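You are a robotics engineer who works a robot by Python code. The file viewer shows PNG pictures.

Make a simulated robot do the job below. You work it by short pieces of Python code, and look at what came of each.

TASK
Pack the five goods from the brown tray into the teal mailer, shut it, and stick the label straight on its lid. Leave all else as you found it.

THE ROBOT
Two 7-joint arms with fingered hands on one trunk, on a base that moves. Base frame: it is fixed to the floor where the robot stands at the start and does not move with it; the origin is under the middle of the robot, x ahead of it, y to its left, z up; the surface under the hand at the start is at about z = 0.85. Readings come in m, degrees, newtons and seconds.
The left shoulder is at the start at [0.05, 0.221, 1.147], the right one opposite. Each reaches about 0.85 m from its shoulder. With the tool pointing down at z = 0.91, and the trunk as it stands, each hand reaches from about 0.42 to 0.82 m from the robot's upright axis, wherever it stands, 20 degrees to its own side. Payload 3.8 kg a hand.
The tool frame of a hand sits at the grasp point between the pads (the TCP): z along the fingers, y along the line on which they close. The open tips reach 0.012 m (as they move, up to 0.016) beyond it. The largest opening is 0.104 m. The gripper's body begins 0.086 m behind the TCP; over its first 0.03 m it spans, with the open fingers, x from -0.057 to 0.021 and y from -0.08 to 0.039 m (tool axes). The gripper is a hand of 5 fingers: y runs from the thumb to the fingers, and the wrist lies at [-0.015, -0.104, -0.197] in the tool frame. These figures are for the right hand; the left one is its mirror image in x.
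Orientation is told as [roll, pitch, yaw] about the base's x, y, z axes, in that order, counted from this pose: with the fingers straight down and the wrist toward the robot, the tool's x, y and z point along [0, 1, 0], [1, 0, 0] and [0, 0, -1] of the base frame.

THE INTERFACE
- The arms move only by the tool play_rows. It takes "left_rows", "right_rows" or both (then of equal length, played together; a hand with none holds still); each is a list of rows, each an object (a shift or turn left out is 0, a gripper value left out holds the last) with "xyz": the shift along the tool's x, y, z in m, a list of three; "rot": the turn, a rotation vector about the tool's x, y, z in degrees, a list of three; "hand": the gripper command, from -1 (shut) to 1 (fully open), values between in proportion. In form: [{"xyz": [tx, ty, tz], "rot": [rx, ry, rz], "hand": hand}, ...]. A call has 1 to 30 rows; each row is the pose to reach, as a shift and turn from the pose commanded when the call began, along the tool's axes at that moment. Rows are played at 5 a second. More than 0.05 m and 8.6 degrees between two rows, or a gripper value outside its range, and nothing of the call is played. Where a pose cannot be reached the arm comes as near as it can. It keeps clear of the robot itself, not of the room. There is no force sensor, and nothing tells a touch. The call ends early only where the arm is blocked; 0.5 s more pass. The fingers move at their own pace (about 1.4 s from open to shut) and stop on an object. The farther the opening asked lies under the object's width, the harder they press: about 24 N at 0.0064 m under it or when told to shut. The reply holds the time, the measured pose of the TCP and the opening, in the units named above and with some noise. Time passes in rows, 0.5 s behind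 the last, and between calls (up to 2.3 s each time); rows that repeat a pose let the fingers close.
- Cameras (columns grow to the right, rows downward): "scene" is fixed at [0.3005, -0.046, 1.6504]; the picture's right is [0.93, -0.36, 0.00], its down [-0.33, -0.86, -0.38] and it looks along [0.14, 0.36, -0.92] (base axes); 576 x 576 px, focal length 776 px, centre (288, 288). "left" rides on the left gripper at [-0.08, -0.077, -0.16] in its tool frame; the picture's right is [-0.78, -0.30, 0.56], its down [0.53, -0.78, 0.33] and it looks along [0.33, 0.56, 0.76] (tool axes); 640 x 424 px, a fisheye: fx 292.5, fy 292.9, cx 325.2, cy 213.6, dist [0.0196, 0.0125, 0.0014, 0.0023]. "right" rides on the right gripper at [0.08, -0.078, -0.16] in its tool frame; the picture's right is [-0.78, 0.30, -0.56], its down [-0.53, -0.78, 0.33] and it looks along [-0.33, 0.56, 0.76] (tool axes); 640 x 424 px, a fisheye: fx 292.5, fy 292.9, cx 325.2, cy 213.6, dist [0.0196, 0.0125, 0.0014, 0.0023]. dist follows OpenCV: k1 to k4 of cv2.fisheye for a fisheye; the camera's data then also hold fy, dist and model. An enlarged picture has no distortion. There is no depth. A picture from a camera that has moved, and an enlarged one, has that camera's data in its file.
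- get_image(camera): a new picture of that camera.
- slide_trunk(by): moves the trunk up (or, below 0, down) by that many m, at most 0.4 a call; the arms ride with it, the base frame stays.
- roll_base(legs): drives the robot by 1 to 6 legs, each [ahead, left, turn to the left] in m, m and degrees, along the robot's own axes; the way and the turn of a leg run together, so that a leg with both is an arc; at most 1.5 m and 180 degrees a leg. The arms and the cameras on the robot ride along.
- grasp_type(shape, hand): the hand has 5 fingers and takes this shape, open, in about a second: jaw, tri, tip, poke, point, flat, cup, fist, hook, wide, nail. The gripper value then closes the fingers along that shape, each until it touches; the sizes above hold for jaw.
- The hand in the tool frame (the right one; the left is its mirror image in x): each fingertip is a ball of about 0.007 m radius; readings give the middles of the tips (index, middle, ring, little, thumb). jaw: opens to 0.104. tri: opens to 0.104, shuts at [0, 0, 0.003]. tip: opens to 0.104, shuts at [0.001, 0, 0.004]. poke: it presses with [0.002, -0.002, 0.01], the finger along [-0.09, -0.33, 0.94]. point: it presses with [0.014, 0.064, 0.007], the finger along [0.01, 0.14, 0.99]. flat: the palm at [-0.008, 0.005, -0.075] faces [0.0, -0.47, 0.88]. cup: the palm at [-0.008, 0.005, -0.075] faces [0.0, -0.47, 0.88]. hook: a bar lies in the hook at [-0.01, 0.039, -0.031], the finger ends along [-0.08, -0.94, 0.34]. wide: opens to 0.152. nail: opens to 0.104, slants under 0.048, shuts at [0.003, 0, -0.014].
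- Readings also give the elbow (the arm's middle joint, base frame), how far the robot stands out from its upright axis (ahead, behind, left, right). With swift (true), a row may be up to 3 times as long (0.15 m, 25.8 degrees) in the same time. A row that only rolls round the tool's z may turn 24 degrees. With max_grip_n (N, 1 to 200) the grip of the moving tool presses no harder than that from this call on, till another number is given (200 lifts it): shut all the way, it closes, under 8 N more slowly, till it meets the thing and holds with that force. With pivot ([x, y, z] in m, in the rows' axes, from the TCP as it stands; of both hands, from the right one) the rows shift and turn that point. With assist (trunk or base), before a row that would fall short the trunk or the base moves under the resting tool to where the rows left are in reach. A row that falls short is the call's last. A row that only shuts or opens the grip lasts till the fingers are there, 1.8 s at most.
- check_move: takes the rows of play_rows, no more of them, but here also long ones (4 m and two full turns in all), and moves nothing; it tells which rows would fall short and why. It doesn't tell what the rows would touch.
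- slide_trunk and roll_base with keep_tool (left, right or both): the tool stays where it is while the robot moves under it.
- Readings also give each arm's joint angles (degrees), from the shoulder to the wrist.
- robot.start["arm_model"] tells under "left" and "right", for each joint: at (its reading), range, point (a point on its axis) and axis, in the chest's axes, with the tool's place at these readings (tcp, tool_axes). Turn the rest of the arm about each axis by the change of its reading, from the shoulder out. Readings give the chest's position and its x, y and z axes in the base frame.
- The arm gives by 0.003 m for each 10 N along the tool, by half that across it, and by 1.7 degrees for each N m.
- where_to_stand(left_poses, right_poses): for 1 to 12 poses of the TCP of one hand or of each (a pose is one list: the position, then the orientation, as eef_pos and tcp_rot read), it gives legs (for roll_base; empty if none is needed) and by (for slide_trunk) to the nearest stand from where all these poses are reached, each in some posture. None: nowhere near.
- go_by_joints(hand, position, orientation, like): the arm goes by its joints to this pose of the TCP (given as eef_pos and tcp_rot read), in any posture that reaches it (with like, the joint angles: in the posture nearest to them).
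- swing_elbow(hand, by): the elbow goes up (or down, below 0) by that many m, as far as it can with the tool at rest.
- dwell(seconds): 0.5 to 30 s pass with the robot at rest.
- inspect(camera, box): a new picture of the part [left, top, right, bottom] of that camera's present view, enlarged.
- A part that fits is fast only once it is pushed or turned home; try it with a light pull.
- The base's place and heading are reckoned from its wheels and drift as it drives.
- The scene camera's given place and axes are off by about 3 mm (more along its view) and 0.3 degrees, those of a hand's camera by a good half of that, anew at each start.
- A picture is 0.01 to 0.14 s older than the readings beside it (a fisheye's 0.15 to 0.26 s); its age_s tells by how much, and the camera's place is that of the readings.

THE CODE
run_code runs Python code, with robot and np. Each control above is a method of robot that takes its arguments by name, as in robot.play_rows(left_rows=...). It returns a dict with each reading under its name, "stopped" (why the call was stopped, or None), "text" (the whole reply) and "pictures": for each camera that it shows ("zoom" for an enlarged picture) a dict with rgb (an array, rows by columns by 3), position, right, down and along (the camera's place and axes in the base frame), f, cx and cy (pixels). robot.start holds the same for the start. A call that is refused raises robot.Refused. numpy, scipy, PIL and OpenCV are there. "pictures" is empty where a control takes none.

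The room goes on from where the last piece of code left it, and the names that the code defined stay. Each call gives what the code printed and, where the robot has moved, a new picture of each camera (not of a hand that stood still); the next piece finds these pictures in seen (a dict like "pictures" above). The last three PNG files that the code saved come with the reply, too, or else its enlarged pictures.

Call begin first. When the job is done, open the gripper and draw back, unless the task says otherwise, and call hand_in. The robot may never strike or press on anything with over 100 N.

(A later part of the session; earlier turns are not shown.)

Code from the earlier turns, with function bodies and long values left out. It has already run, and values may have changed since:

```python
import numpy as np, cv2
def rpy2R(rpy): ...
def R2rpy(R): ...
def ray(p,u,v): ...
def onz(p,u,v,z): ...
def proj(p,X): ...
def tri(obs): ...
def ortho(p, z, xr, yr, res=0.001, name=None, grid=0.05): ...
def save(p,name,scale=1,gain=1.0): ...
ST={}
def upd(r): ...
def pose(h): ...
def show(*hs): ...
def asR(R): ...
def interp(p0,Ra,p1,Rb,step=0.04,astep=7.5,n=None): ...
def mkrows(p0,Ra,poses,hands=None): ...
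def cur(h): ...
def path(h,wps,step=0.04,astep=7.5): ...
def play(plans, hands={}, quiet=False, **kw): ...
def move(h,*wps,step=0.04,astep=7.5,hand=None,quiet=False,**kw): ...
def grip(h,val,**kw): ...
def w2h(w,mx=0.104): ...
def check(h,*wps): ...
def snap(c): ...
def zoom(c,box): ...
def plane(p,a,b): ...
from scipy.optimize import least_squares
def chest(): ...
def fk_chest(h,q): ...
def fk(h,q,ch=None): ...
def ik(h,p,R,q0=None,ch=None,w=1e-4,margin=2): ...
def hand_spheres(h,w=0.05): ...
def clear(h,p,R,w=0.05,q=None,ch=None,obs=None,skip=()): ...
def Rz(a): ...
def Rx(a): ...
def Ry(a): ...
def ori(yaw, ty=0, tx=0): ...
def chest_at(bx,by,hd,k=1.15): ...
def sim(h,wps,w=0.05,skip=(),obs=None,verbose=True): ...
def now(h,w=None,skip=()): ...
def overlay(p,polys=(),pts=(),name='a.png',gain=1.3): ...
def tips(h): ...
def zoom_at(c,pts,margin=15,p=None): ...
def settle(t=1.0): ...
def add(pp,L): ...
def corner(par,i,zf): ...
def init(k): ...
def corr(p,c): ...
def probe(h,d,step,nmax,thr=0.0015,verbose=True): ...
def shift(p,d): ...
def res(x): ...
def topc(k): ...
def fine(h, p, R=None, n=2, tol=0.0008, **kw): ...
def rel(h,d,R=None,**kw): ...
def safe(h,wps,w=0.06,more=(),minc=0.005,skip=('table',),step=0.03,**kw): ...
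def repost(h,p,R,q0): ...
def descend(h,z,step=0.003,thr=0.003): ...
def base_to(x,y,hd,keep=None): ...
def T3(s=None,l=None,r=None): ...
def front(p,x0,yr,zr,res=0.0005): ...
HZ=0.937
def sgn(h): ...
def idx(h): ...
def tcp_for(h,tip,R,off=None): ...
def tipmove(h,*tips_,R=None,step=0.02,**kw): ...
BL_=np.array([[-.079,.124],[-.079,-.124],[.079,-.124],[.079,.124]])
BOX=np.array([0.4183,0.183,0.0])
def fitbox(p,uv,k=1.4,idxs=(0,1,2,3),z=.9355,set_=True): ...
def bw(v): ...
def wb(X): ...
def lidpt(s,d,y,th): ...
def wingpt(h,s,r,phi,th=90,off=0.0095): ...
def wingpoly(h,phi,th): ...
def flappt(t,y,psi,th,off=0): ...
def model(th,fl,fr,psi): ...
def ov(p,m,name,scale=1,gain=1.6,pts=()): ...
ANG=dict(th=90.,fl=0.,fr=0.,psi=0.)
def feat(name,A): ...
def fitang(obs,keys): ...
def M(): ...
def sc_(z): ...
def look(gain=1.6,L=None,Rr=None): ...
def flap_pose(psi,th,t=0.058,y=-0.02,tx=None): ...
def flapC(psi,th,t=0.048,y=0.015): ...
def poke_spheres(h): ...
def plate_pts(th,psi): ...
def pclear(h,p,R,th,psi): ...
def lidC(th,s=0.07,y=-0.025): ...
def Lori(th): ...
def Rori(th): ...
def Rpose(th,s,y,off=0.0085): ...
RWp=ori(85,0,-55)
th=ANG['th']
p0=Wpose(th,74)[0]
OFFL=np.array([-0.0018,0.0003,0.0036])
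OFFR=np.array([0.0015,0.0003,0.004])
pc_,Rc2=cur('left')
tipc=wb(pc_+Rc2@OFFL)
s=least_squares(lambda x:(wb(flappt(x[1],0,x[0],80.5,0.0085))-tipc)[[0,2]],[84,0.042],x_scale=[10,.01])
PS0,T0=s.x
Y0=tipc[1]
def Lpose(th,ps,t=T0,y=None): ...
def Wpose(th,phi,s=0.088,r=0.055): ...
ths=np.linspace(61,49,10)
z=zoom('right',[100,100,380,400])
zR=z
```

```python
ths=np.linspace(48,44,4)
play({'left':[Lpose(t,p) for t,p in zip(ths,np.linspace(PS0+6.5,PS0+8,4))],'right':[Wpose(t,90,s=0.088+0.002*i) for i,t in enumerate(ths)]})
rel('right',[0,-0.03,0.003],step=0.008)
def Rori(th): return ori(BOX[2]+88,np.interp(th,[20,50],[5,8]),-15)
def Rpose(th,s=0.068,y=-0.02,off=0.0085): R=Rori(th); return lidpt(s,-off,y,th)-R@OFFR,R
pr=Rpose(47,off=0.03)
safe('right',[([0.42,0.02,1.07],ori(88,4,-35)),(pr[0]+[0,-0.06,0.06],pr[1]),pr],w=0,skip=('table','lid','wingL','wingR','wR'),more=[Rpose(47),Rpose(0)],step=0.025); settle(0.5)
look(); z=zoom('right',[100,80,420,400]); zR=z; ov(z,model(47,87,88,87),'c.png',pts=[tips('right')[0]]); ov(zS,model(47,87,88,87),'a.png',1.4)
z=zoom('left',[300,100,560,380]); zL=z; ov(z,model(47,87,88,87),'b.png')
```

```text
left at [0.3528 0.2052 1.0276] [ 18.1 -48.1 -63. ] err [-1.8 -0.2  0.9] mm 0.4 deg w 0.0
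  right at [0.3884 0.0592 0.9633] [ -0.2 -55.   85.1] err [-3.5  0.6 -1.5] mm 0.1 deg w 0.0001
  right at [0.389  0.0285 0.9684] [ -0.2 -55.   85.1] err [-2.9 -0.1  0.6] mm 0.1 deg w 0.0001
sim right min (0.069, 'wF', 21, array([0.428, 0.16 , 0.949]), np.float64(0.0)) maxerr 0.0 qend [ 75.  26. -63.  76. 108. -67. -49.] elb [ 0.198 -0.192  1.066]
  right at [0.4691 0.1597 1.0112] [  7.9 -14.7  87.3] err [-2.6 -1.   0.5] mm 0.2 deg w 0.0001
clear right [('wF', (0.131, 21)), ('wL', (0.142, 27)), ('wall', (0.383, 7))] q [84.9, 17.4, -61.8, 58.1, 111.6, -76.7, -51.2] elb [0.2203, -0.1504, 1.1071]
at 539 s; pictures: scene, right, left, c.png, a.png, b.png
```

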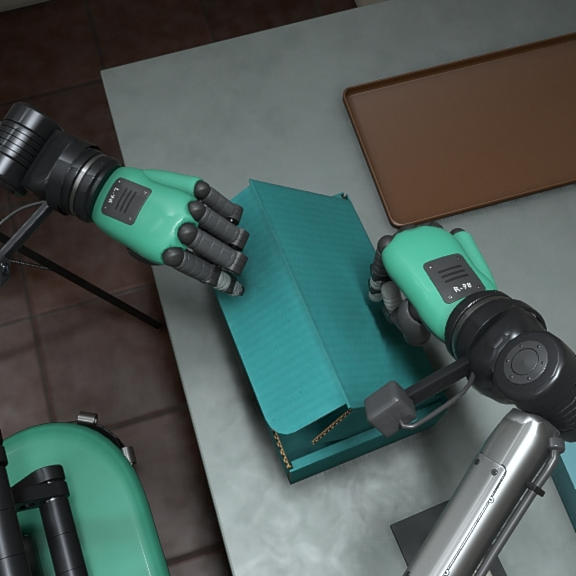

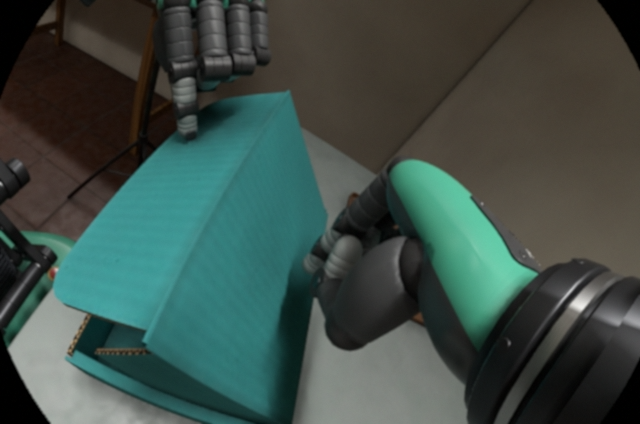

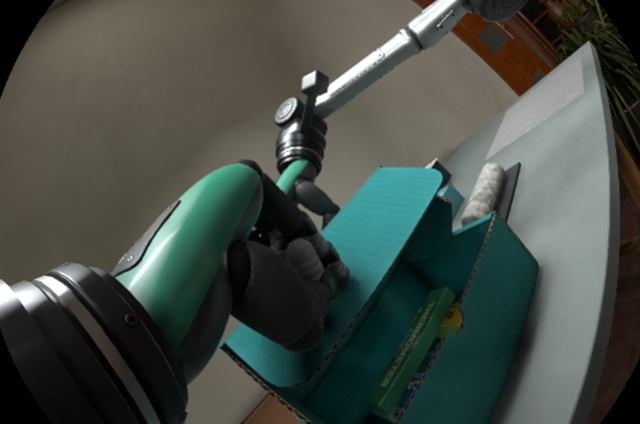

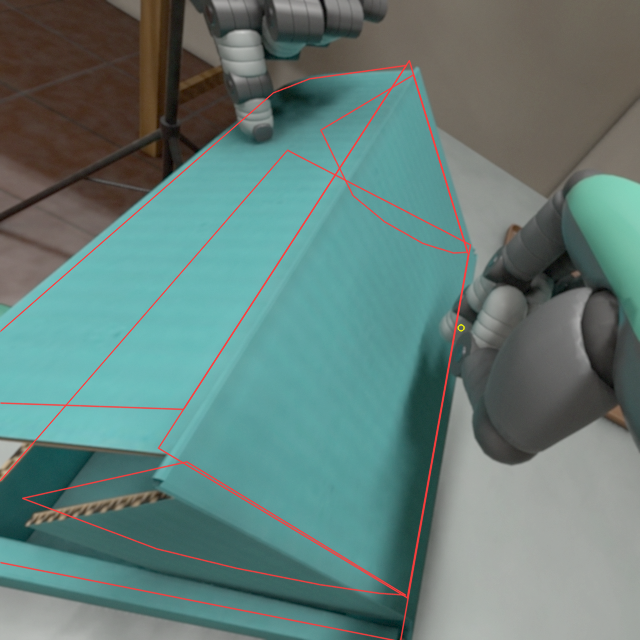

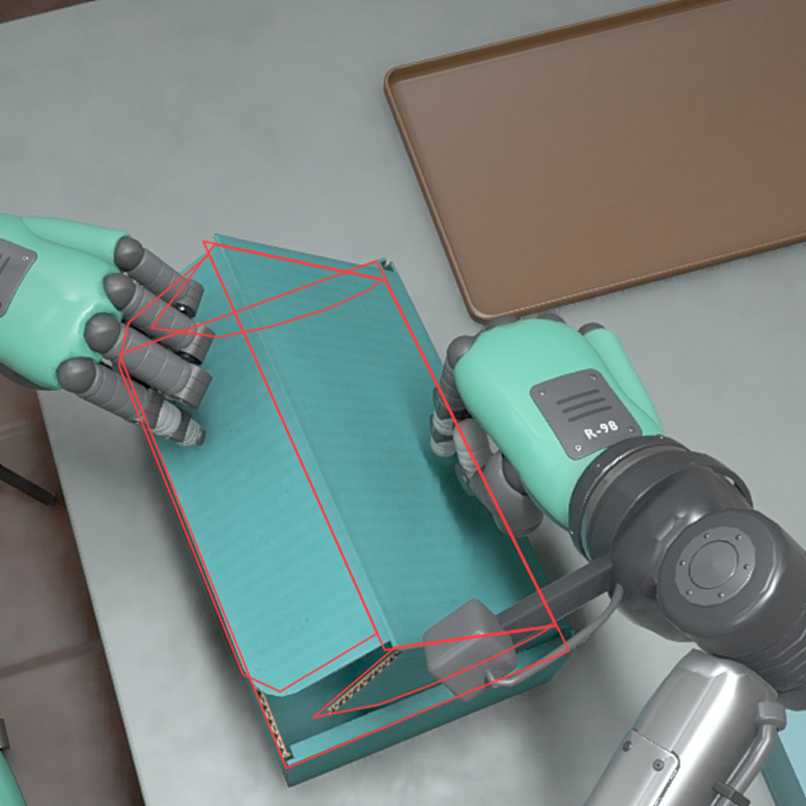

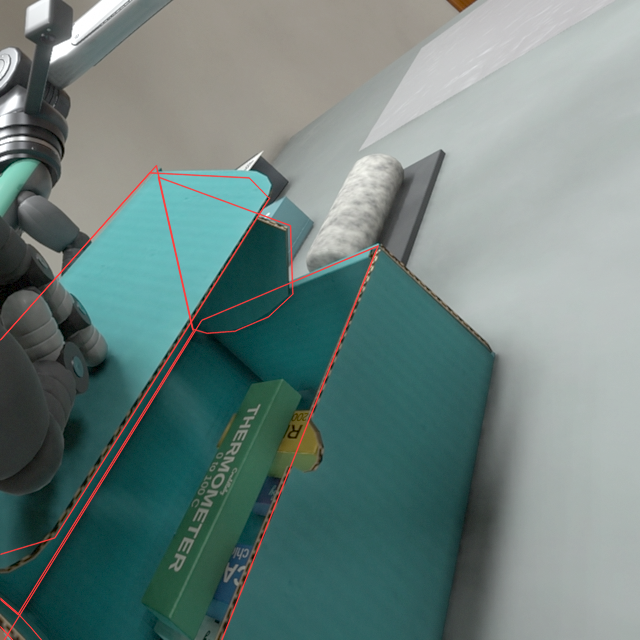

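```python
fitbox(zS,[(287,766),(574,645),(390,259)],idxs=(1,2,3),set_=False)
BOX[0]+=0.0025
SR=0.058
move('right',Rpose(47.5,SR,off=0.014),Rpose(47,SR),step=0.005)
pc_,Rc2=cur('left'); tipc=wb(pc_+Rc2@OFFL)
s=least_squares(lambda x:(wb(flappt(x[1],0,x[0],47,0.0085))-tipc)[[0,2]],[90,0.042],x_scale=[10,.01]); print(s.x); ps1,t1=s.x
tipa=wb(tips('left')[0]); print('actual',least_squares(lambda x:(wb(flappt(x[1],0,x[0],47.5,0.0085))-tipa)[[0,2]],[90,0.042],x_scale=[10,.01]).x)
N=12; ths=np.linspace(46,36,N)
play({'left':[Lpose(t,p,tt) for t,p,tt in zip(ths,np.linspace(ps1+1,106,N),np.linspace(t1,0.047,N))],'right':[Rpose(t,SR) for t in ths]}); settle(0.5)
print(ST['left_fingertips'][0],ST['right_fingertips'][0])
look(); ov(zS,model(36,87,88,100),'a.png',1.4)
z=zoom('left',[300,100,560,380]); zL=z; ov(z,model(36,87,88,100),'b.png')
z=zoom('right',[30,80,400,420]); zR=z; save(z,'c.png',gain=1.6)
```

```text
box [0.4206 0.1811 0.3603] res mm [ 1.8  1.2 -1.  -2.4 -0.8  1.2]
  right at [0.4641 0.1602 0.9894] [  7.9 -14.8  87.4] err [-1.2 -0.3  0.6] mm 0.1 deg w 0.0001
[94.1988  0.0424]
actual [89.5457  0.0515]
  left at [0.344  0.2045 0.9888] [ 23.  -53.2 -64.7] err [-1.8 -0.8  0.4] mm 0.1 deg w 0.0
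  right at [0.4543 0.1598 0.9819] [  6.8 -15.   87.7] err [-2.3 -0.5  0.3] mm 0.1 deg w 0.0001
[-0.0024, -0.0069, 0.0001] [0.0025, -0.0007, 0.0023]
at 544 s; pictures: scene, right, left, a.png, b.png, c.png
```

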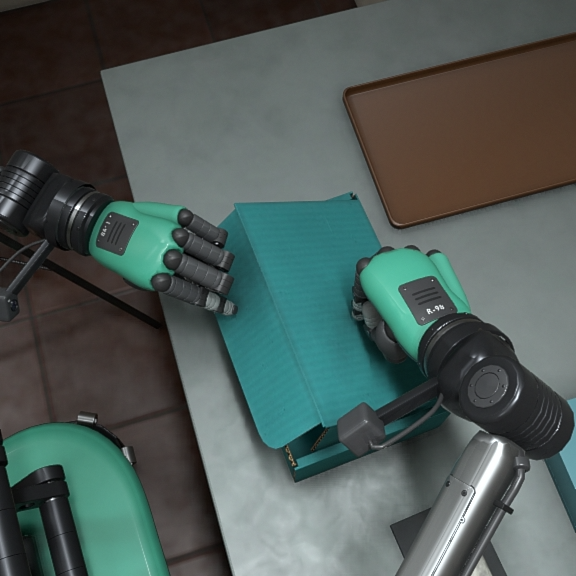

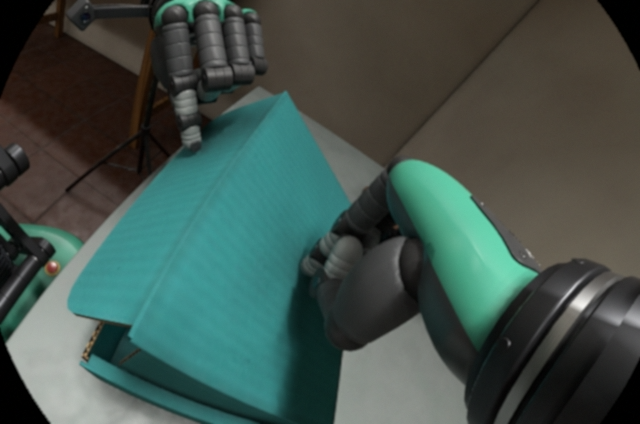

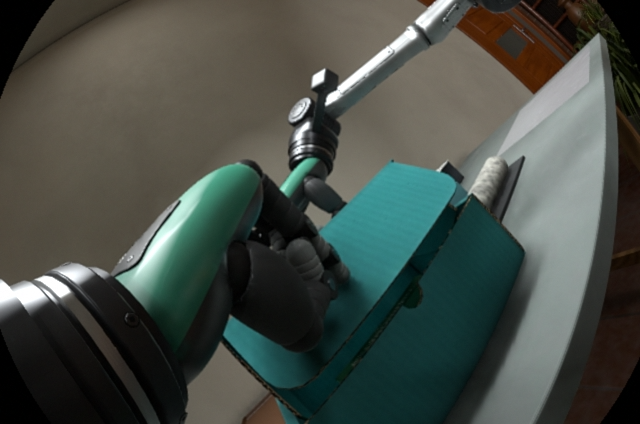

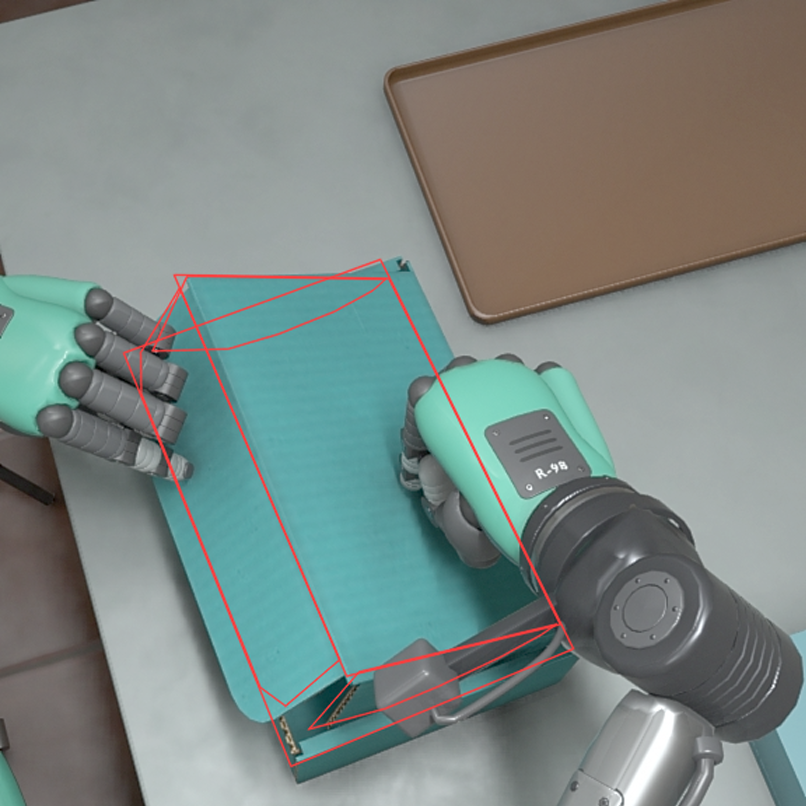

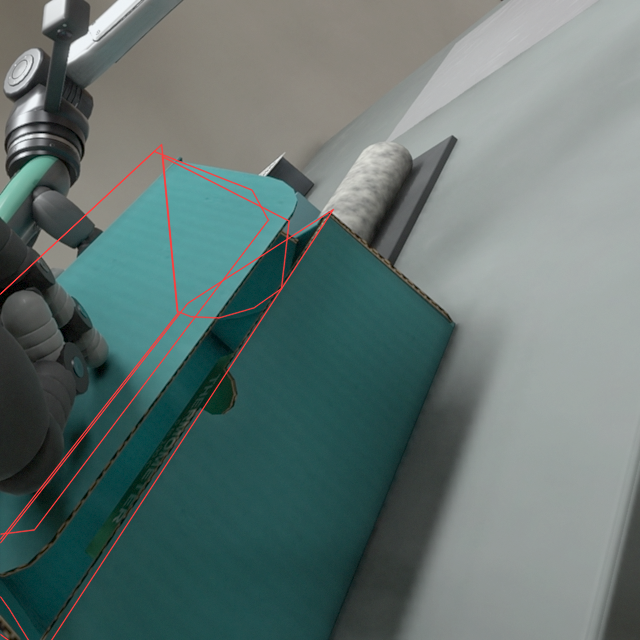

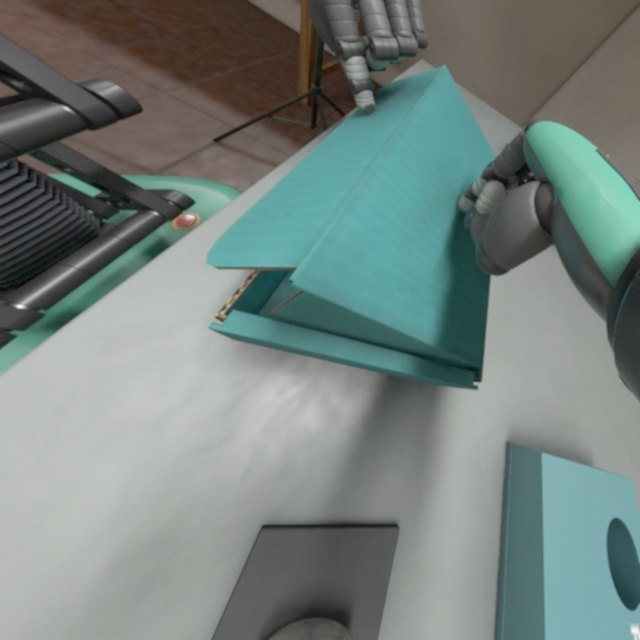

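```python
import inspect as _i
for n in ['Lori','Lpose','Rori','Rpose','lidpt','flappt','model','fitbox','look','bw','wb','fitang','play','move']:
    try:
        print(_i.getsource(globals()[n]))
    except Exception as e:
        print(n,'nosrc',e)
print(BOX, OFFL, OFFR)
show()
look()
```

```text
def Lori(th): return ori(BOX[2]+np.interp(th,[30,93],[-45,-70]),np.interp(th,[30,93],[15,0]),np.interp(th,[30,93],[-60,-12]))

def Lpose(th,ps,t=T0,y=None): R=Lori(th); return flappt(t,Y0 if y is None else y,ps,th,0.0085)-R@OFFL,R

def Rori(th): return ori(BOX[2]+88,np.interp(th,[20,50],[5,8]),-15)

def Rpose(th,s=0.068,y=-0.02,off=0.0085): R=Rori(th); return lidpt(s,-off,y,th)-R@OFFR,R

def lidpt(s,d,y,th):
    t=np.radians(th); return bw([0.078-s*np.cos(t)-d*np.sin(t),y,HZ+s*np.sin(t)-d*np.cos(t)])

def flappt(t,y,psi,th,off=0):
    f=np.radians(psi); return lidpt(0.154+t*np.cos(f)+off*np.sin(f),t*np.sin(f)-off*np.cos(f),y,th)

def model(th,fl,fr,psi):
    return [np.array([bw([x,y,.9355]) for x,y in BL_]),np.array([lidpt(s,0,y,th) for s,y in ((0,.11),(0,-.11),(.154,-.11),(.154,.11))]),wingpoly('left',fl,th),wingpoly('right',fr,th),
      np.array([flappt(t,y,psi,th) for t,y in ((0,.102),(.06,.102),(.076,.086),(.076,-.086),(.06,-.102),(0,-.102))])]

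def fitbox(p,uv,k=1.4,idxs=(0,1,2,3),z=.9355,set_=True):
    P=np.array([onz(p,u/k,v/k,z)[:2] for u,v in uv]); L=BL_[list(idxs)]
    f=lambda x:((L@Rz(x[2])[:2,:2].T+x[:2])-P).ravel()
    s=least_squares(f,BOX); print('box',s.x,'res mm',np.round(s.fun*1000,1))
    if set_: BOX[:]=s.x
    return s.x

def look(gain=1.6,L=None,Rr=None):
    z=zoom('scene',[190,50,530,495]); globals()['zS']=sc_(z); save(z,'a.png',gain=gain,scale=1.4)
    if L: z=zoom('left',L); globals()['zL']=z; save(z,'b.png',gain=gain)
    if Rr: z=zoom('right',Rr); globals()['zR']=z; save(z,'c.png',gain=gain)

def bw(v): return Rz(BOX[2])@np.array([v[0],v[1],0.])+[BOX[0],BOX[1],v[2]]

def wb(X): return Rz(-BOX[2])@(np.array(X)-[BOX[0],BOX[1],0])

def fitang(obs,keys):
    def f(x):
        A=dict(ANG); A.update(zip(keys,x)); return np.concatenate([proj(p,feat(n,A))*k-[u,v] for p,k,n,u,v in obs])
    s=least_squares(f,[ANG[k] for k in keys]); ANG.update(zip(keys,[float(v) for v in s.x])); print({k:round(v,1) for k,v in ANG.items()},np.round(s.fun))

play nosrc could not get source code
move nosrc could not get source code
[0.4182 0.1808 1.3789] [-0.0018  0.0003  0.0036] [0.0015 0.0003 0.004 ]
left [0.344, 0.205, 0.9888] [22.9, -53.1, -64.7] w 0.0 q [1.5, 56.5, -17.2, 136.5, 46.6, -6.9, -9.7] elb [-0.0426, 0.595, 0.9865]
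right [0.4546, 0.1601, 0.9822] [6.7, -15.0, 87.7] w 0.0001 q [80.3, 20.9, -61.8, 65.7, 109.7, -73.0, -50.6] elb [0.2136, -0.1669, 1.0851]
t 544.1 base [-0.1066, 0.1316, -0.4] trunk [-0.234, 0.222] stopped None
at 544 s; pictures: a.png
```

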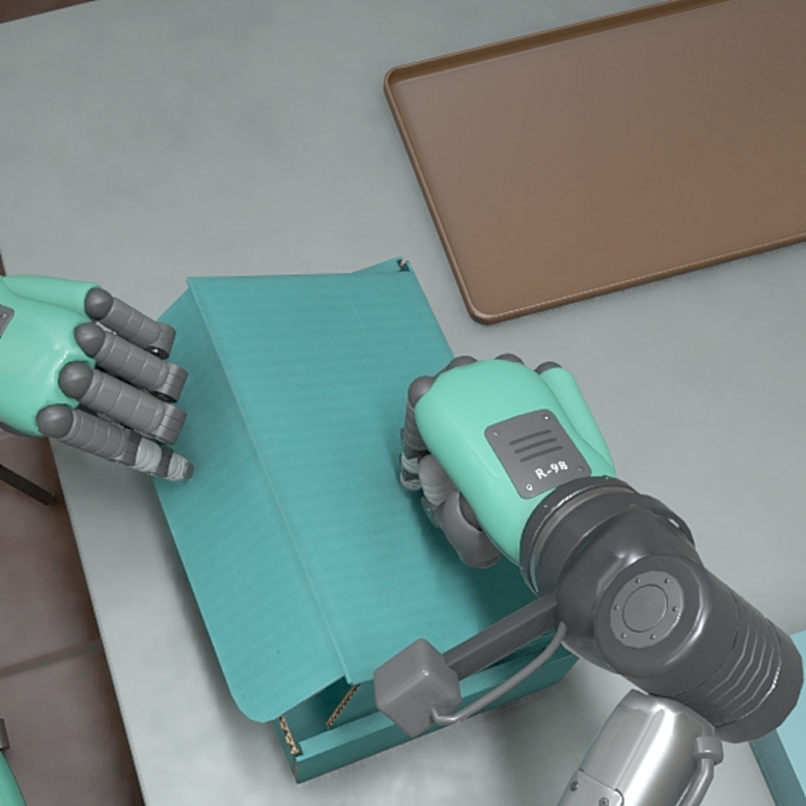

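```python
print(HZ,Y0,T0,BL_,ANG)
fitbox(zS,[(296,757),(403,258)],idxs=(1,3),set_=False)
pl=robot.get_image(camera='left')['pictures']['left']; save(pl,'b.png',gain=1.6,scale=1.5)
pr=robot.get_image(camera='right')['pictures']['right']; save(pr,'c.png',gain=1.6,scale=1.5)
z=zoom('scene',[260,380,400,520]); save(z,'a.png',gain=1.8,scale=1.4); zC=sc_(z)
```

```text
0.937 0.02299501661483174 0.032159081199028244 [[-0.079  0.124]
 [-0.079 -0.124]
 [ 0.079 -0.124]
 [ 0.079  0.124]] {'th': 80.53378923092565, 'fl': 87.20633550904226, 'fr': 75.58198464523754, 'psi': 80.19722191787454}
box [ 0.4266  0.1802 -0.7977] res mm [-0.4 -0.7  0.4  0.7]
at 544 s; pictures: b.png, c.png, a.png
```

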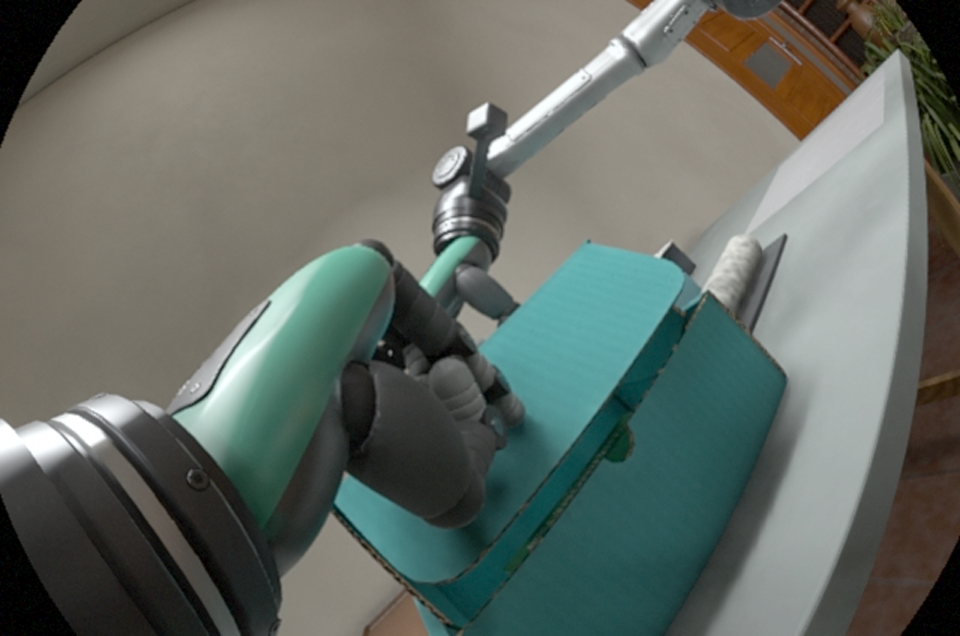

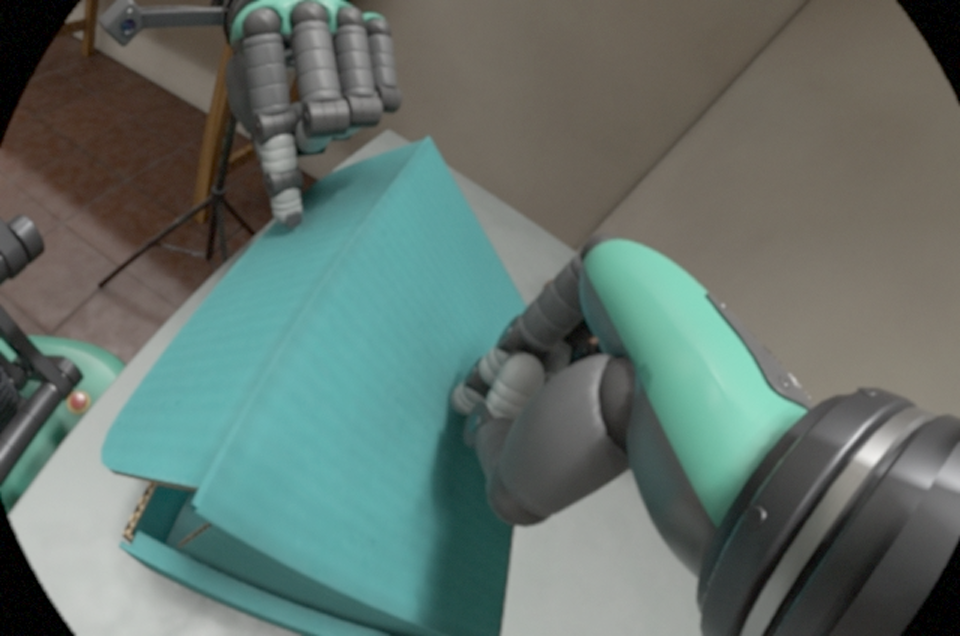

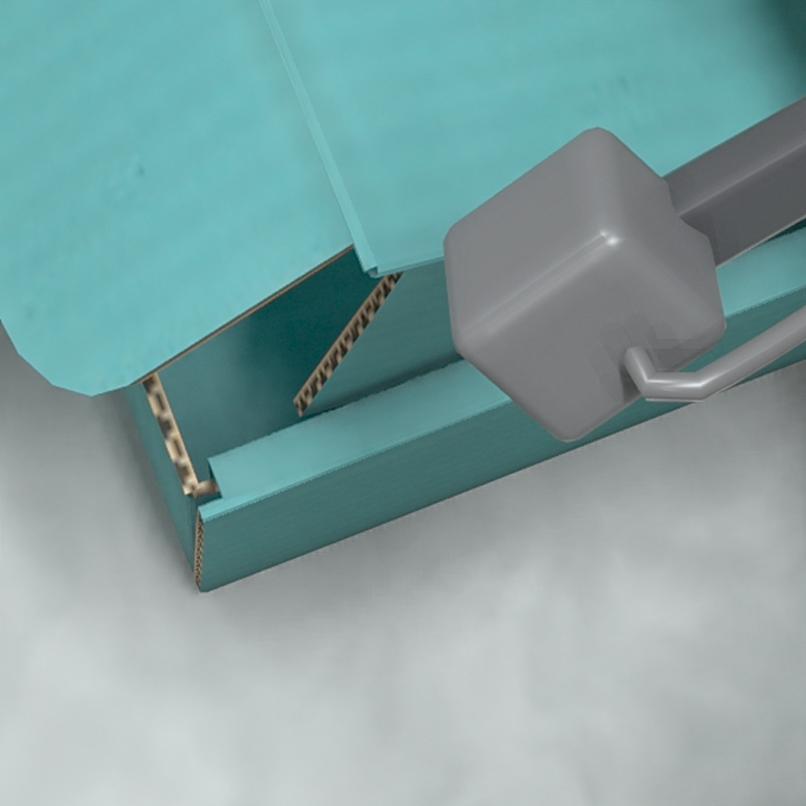

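```python
def feat2(n,th,ps):
    if n in ('FL','FR','BR','BL'):
        x,y=BL_[['FL','FR','BR','BL'].index(n)]; return bw([x,y,.9355])
    if n=='FRb': return bw([-.079,-.124,.851])
    if n=='fR2': return flappt(.060,-.102,ps,th)
    if n=='fL2': return flappt(.060,.102,ps,th)
    return feat(n,dict(th=th,psi=ps,fl=88,fr=88))
def fitall(obs,th=33,ps=90):
    def f(x):
        BOX[:]=x[:3]; return np.concatenate([proj(p,feat2(n,x[3],x[4]))*k-[u,v] for p,k,n,u,v in obs])
    s=least_squares(f,[*BOX,th,ps],x_scale=[.001,.001,1,1,1]); f(s.x); print(np.round(s.x,4),np.round(s.fun)); return s.x
x=fitall([(zS,1.4,'TL',188,278),(zS,1.4,'TR',351,686),(zS,1.4,'BL',403,258),(zS,1.4,'FR',297,763),(zS,1.4,'fR2',266,722),(zS,1.4,'fR',237,702)])
ov(zS,model(x[3],88,88,x[4]),'a.png',1.4)
ov(pl,model(x[3],88,88,x[4]),'b.png',1.5)
ov(pr,model(x[3],88,88,x[4]),'c.png',1.5)
print(wb(idx('left')),wb(idx('right')))
```

```text
[ 0.4261  0.1758 -0.0771 33.377  83.9186] [ 0.  5. -2. -1. -1.  5.  5.  5.  1. -3. -3. -8.]
[-0.4283 -0.1833  0.0001] [-0.4234 -0.1771  0.0023]
at 544 s; pictures: a.png, b.png, c.png
```

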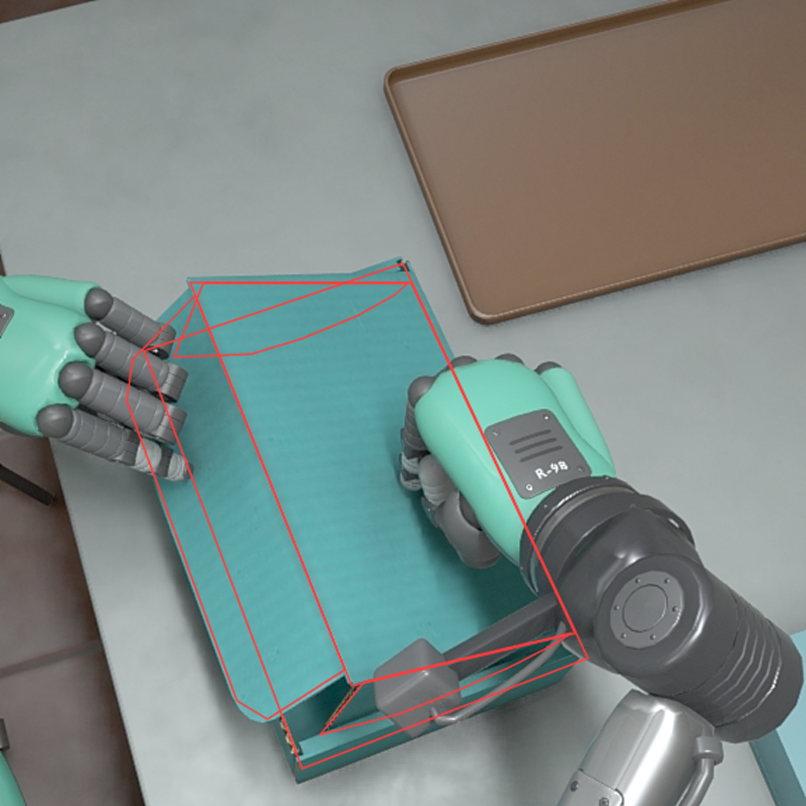

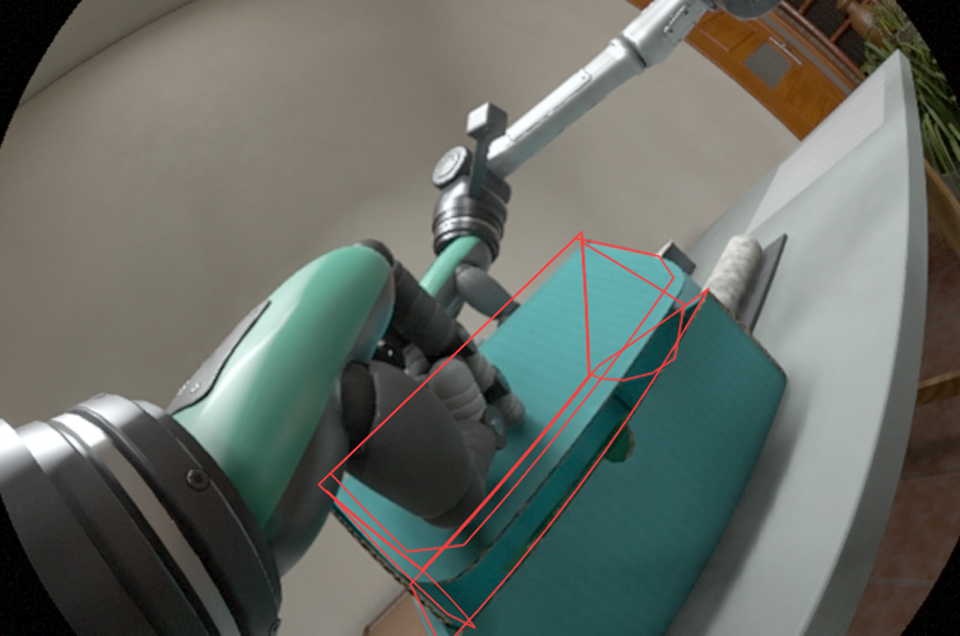

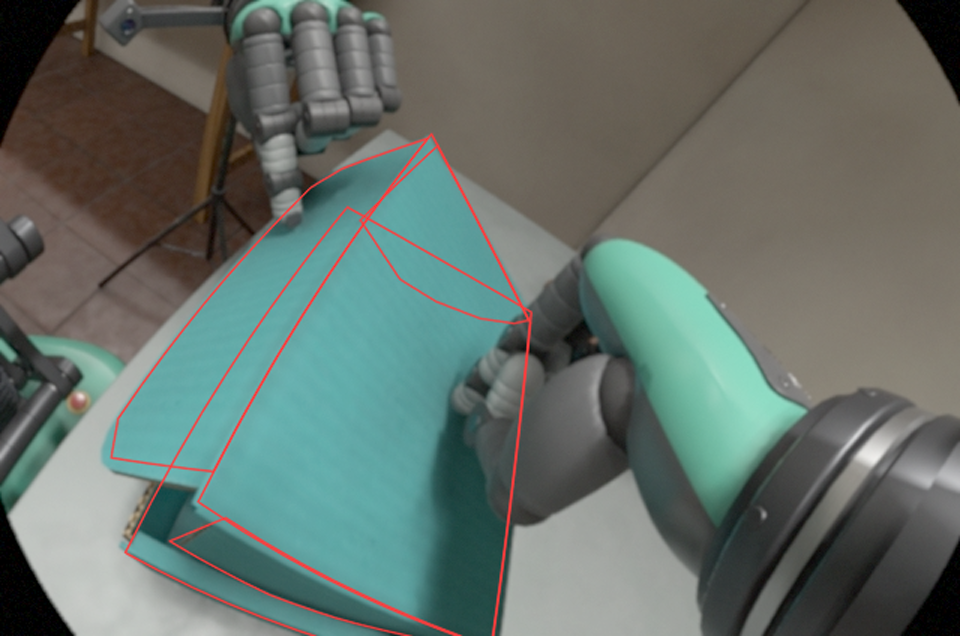

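```python
def linedist(p,k,A,B,uv):
    P=np.array([proj(p,A+(B-A)*t)*k for t in np.linspace(-.1,1.1,60)]); uv=np.array(uv,float)
    best=None
    for a,b in zip(P[:-1],P[1:]):
        d=b-a; t=np.clip((uv-a)@d/(d@d),0,1); e=uv-(a+t*d); n=np.linalg.norm(e)
        if best is None or n<abs(best): best=n*np.sign(d[0]*e[1]-d[1]*e[0])
    return best
def fitall(obs,lines=(),th=33,ps=90,FLs=None):
    def f(x):
        BOX[:]=x[:3]; L=x[5] if FLs is None else FLs
        r=[proj(p,feat2(n,x[3],x[4]))*k-[u,v] for p,k,n,u,v in obs]
        for p,k,n,uv in lines:
            if n=='tip': A,B=flappt(L,-.086,x[4],x[3]),flappt(L,.086,x[4],x[3])
            if n=='crease': A,B=lidpt(.155,-.001,-.11,x[3]),lidpt(.155,-.001,.11,x[3])
            if n=='front': A,B=bw([-.079,-.124,.9355]),bw([-.079,.124,.9355])
            r.append([linedist(p,k,A,B,uv)])
        return np.concatenate(r)
    s=least_squares(f,[*BOX,th,ps,.076],x_scale=[.001,.001,1,1,1,.001]); f(s.x); print(np.round(s.x,4),np.round(s.fun)); return s.x
x=fitall([(zS,1.4,'TL',188,278),(zS,1.4,'TR',351,686),(zS,1.4,'BL',403,258),(zS,1.4,'FR',297,763),(pl,1.5,'TR',587,242),(pl,1.5,'FR',706,292),(pl,1.5,'FRb',786,378),(pr,1.5,'TL',428,138),(pr,1.5,'TR',197,510),(pr,1.5,'FR',122,543)],
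 [(pl,1.5,'tip',(660,322)),(pl,1.5,'tip',(560,450)),(pl,1.5,'tip',(470,558)),(pl,1.5,'front',(560,497)),(pl,1.5,'front',(480,612)),(zS,1.4,'tip',(165,520)),(zS,1.4,'tip',(225,680)),(pr,1.5,'tip',(130,397)),(pr,1.5,'tip',(230,270))])
ov(zS,model(x[3],88,88,x[4]),'a.png',1.4)
ov(pl,model(x[3],88,88,x[4]),'b.png',1.5)
ov(pr,model(x[3],88,88,x[4]),'c.png',1.5)
def wtip(h): p,R=pose(h); return p+R@idx(h)
for h in ('left','right'): print(h,idx(h),wb(wtip(h)))
```

```text
[ 0.4281  0.1761 -0.2433 32.2695 82.6446  0.0798] [  1.   6.  -3.  -1.   3.   3.   7.   3.  -4.  -9.  -0.  -2.   1.  -1.   1.  -2.  -1. -12.   7.  10.  -4.   1.   1.   7.  -5.  -0.   2.  -1.  -1.]
left [-0.0024 -0.0069  0.0001] [-0.0876  0.0306  0.9827]
right [ 0.0025 -0.0007  0.0023] [ 0.0238 -0.0159  0.9801]
at 544 s; pictures: a.png, b.png, c.png
```

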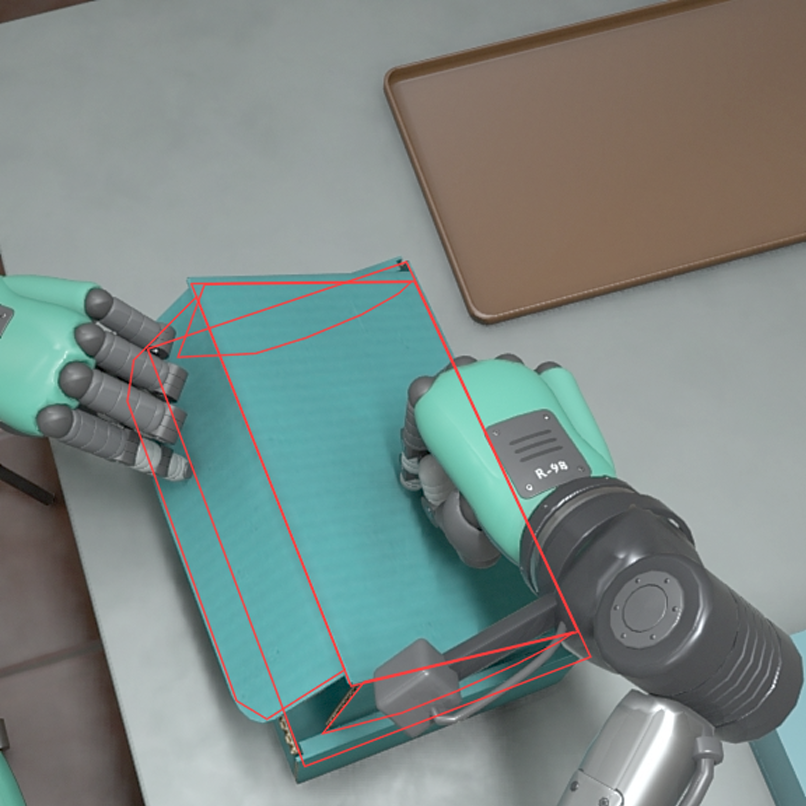

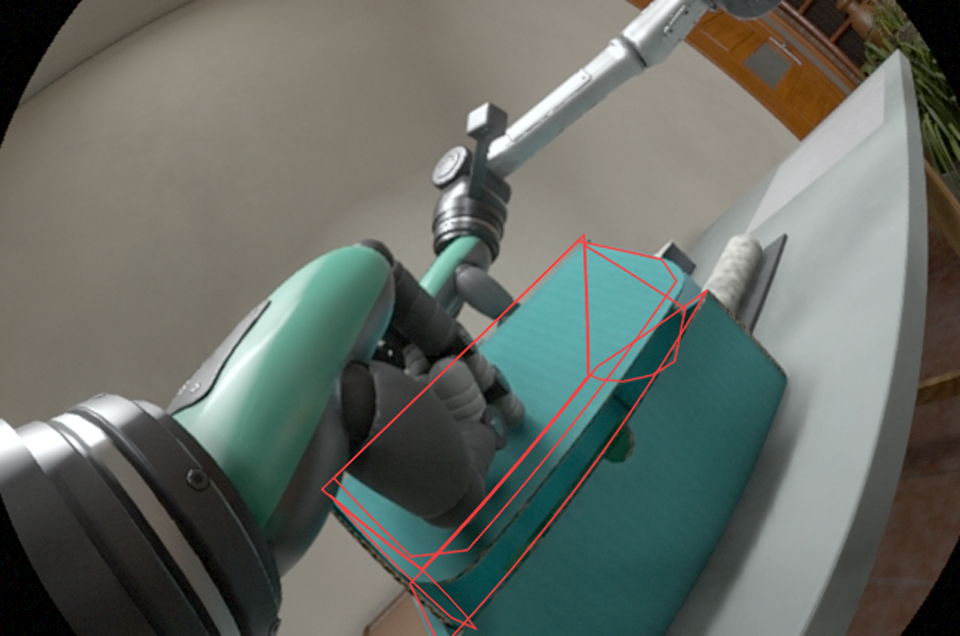

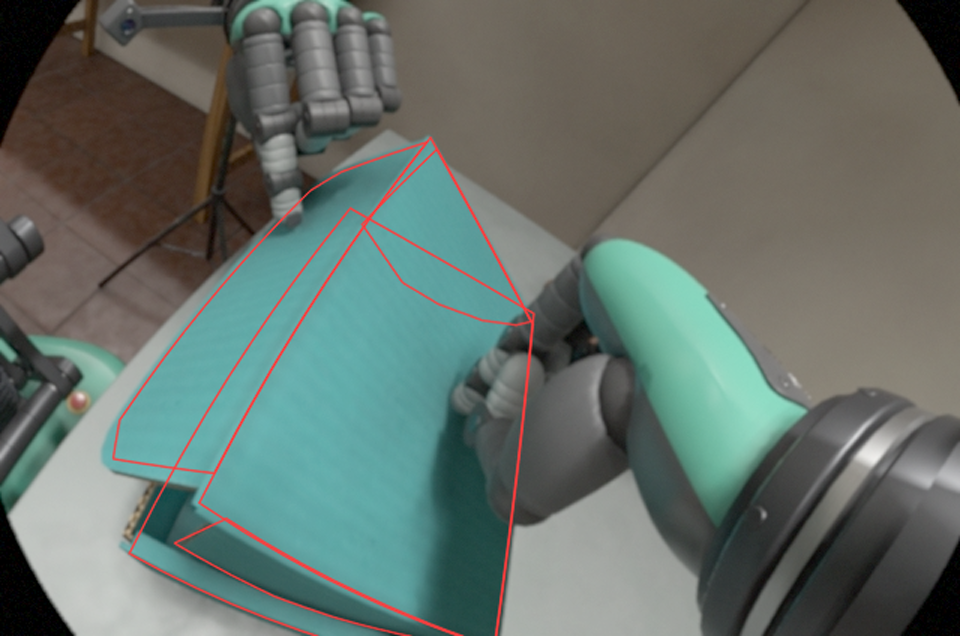

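```python
import cv2
def gray(p): return cv2.cvtColor(np.ascontiguousarray(p['rgb']).astype(np.uint8),cv2.COLOR_RGB2GRAY).astype(np.float32)
def subpix(res):
    _,mx,_,(u,v)=cv2.minMaxLoc(res)
    def pk(a,b,c): d=a-2*b+c; return 0 if d==0 else 0.5*(a-c)/d
    du=pk(*res[v,u-1:u+2]) if 0<u<res.shape[1]-1 else 0; dv=pk(*res[v-1:v+2,u]) if 0<v<res.shape[0]-1 else 0
    return u+du,v+dv,mx
REF=dict(g=gray(zS),p=zS,pts={'FR':(297/1.4,766/1.4),'BL':(403/1.4,260/1.4)})
def slide(p):
    g=gray(p); out={}
    for n,(u,v) in REF['pts'].items():
        u,v=int(round(u)),int(round(v)); r=12; T=REF['g'][v-r:v+r+1,u-r:u+r+1]
        u0,v0=max(u-50,0),max(v-50,0); S=g[v0:v+50,u0:u+50]
        a,b,mx=subpix(cv2.matchTemplate(S,T,cv2.TM_CCOEFF_NORMED))
        d=onz(p,a+u0+r,b+v0+r,.9355)-onz(REF['p'],u,v,.9355); out[n]=d[:2]; print(n,'slide mm',np.round(d[:2]*1000,1),round(mx,2))
    return out
def tipsb():
    for h in ('left','right'): print(h,'defl',np.round((idx(h)-(OFFL if h=='left' else OFFR))*1000,1),'tip(box)',np.round(wb(wtip(h)),4))
def both(dl,dr,n=4):
    pl_,Rl=cur('left'); pr_,Rr_=cur('right'); dl=np.array(dl); dr=np.array(dr)
    play({'left':[(pl_+dl*(i+1)/n,Rl) for i in range(n)],'right':[(pr_+dr*(i+1)/n,Rr_) for i in range(n)]})
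BOX[:]=[0.426,0.178,-0.4]
print(cur('left')[0],cur('right')[0])
both([0.008,0,0.0],[-0.002,0,0],5); settle(); tipsb(); look(L=[200,100,600,424]); slide(zS)
```

```text
[0.3458 0.2053 0.9884] [0.4566 0.1603 0.9816]
  left at [0.3521 0.2075 0.9897] [ 22.9 -53.1 -64.7] err [-1.7  2.2  1.3] mm 0.1 deg w 0.0
  right at [0.4518 0.1595 0.982 ] [  6.7 -15.   87.7] err [-2.8 -0.8  0.4] mm 0.2 deg w 0.0001
left defl [-2.4 -6.1 -3.6] tip(box) [-0.0784  0.0292  0.9842]
right defl [ 0.8  2.  -0.1] tip(box) [ 0.0233 -0.0149  0.979 ]
FR slide mm [1.3 1. ] 0.98
BL slide mm [ 3.9 -0.7] 0.98
at 547 s; pictures: scene, left, a.png, b.png
```

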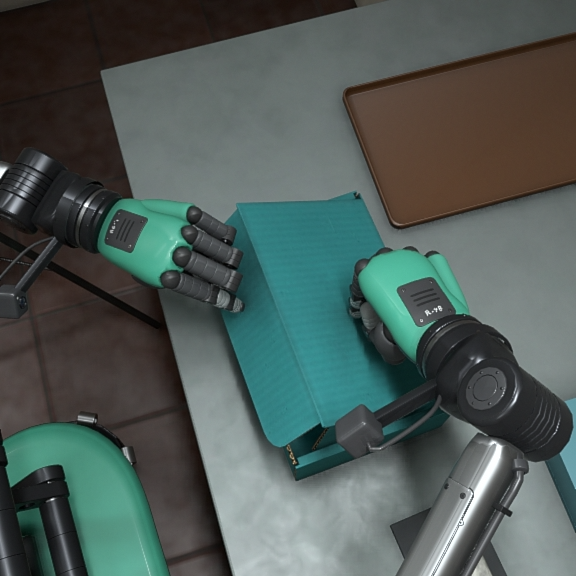

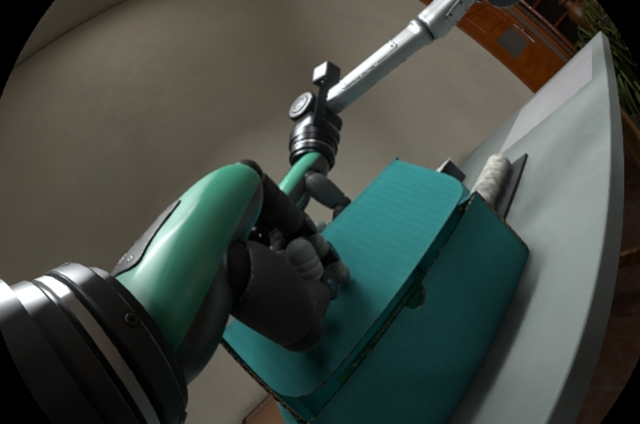

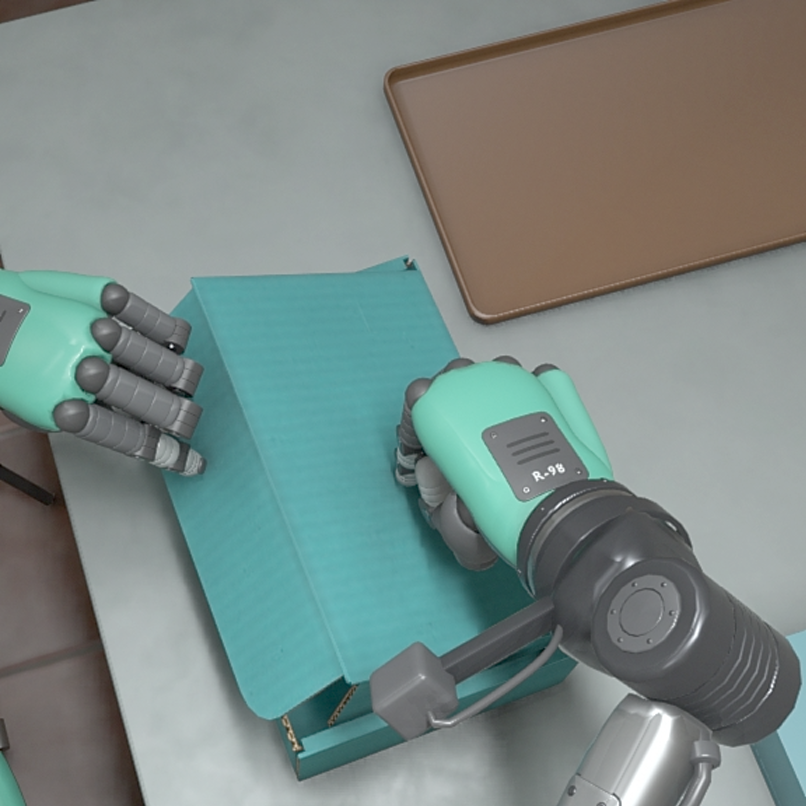

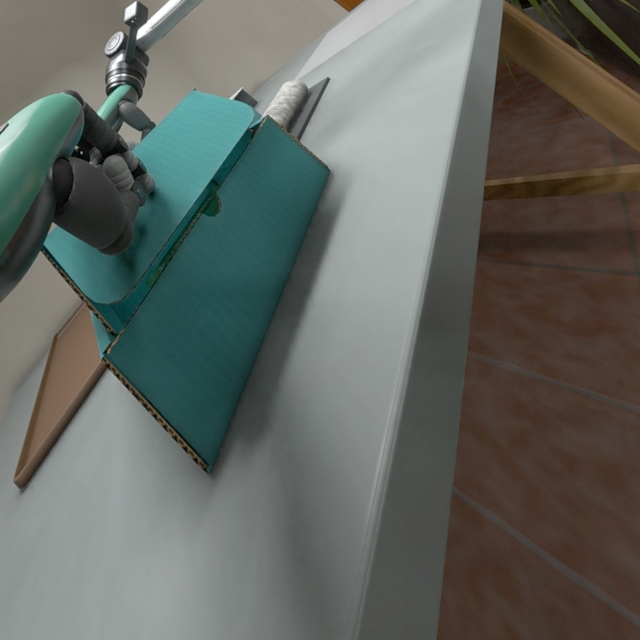

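```python
both([0.001,0,0.005],[0,0,0],4); settle(); tipsb()
both([0.006,0,0.0],[0,0,0],4); settle(); tipsb(); look(L=[150,120,560,424],Rr=[40,220,240,420]); slide(zS)
```

```text
left at [0.3522 0.2055 0.9951] [ 22.9 -53.1 -64.5] err [-2.6  0.2  1.7] mm 0.2 deg w 0.0
  right at [0.4526 0.1604 0.9841] [  6.7 -15.   87.7] err [-2.   0.1  2.5] mm 0.2 deg w 0.0001
left defl [-2.4 -6.1 -3.6] tip(box) [-0.0784  0.0273  0.9895]
right defl [ 1.3 -0.8 -1. ] tip(box) [ 0.0237 -0.0173  0.9813]
  left at [0.3584 0.2059 0.9951] [ 22.8 -53.  -64.7] err [-2.4  0.6  1.7] mm 0.2 deg w 0.0
  right at [0.4525 0.16   0.9839] [  6.8 -15.   87.7] err [-2.1 -0.3  2.3] mm 0.1 deg w 0.0001
left defl [-1.9 -7.2 -2.5] tip(box) [-0.0713  0.0279  0.9881]
right defl [-0.9  4.9  0.6] tip(box) [ 0.0258 -0.0117  0.9806]
FR slide mm [4.  2.3] 0.97
BL slide mm [12.1 -3.2] 0.89
at 551 s; pictures: scene, left, a.png, b.png, c.png
```

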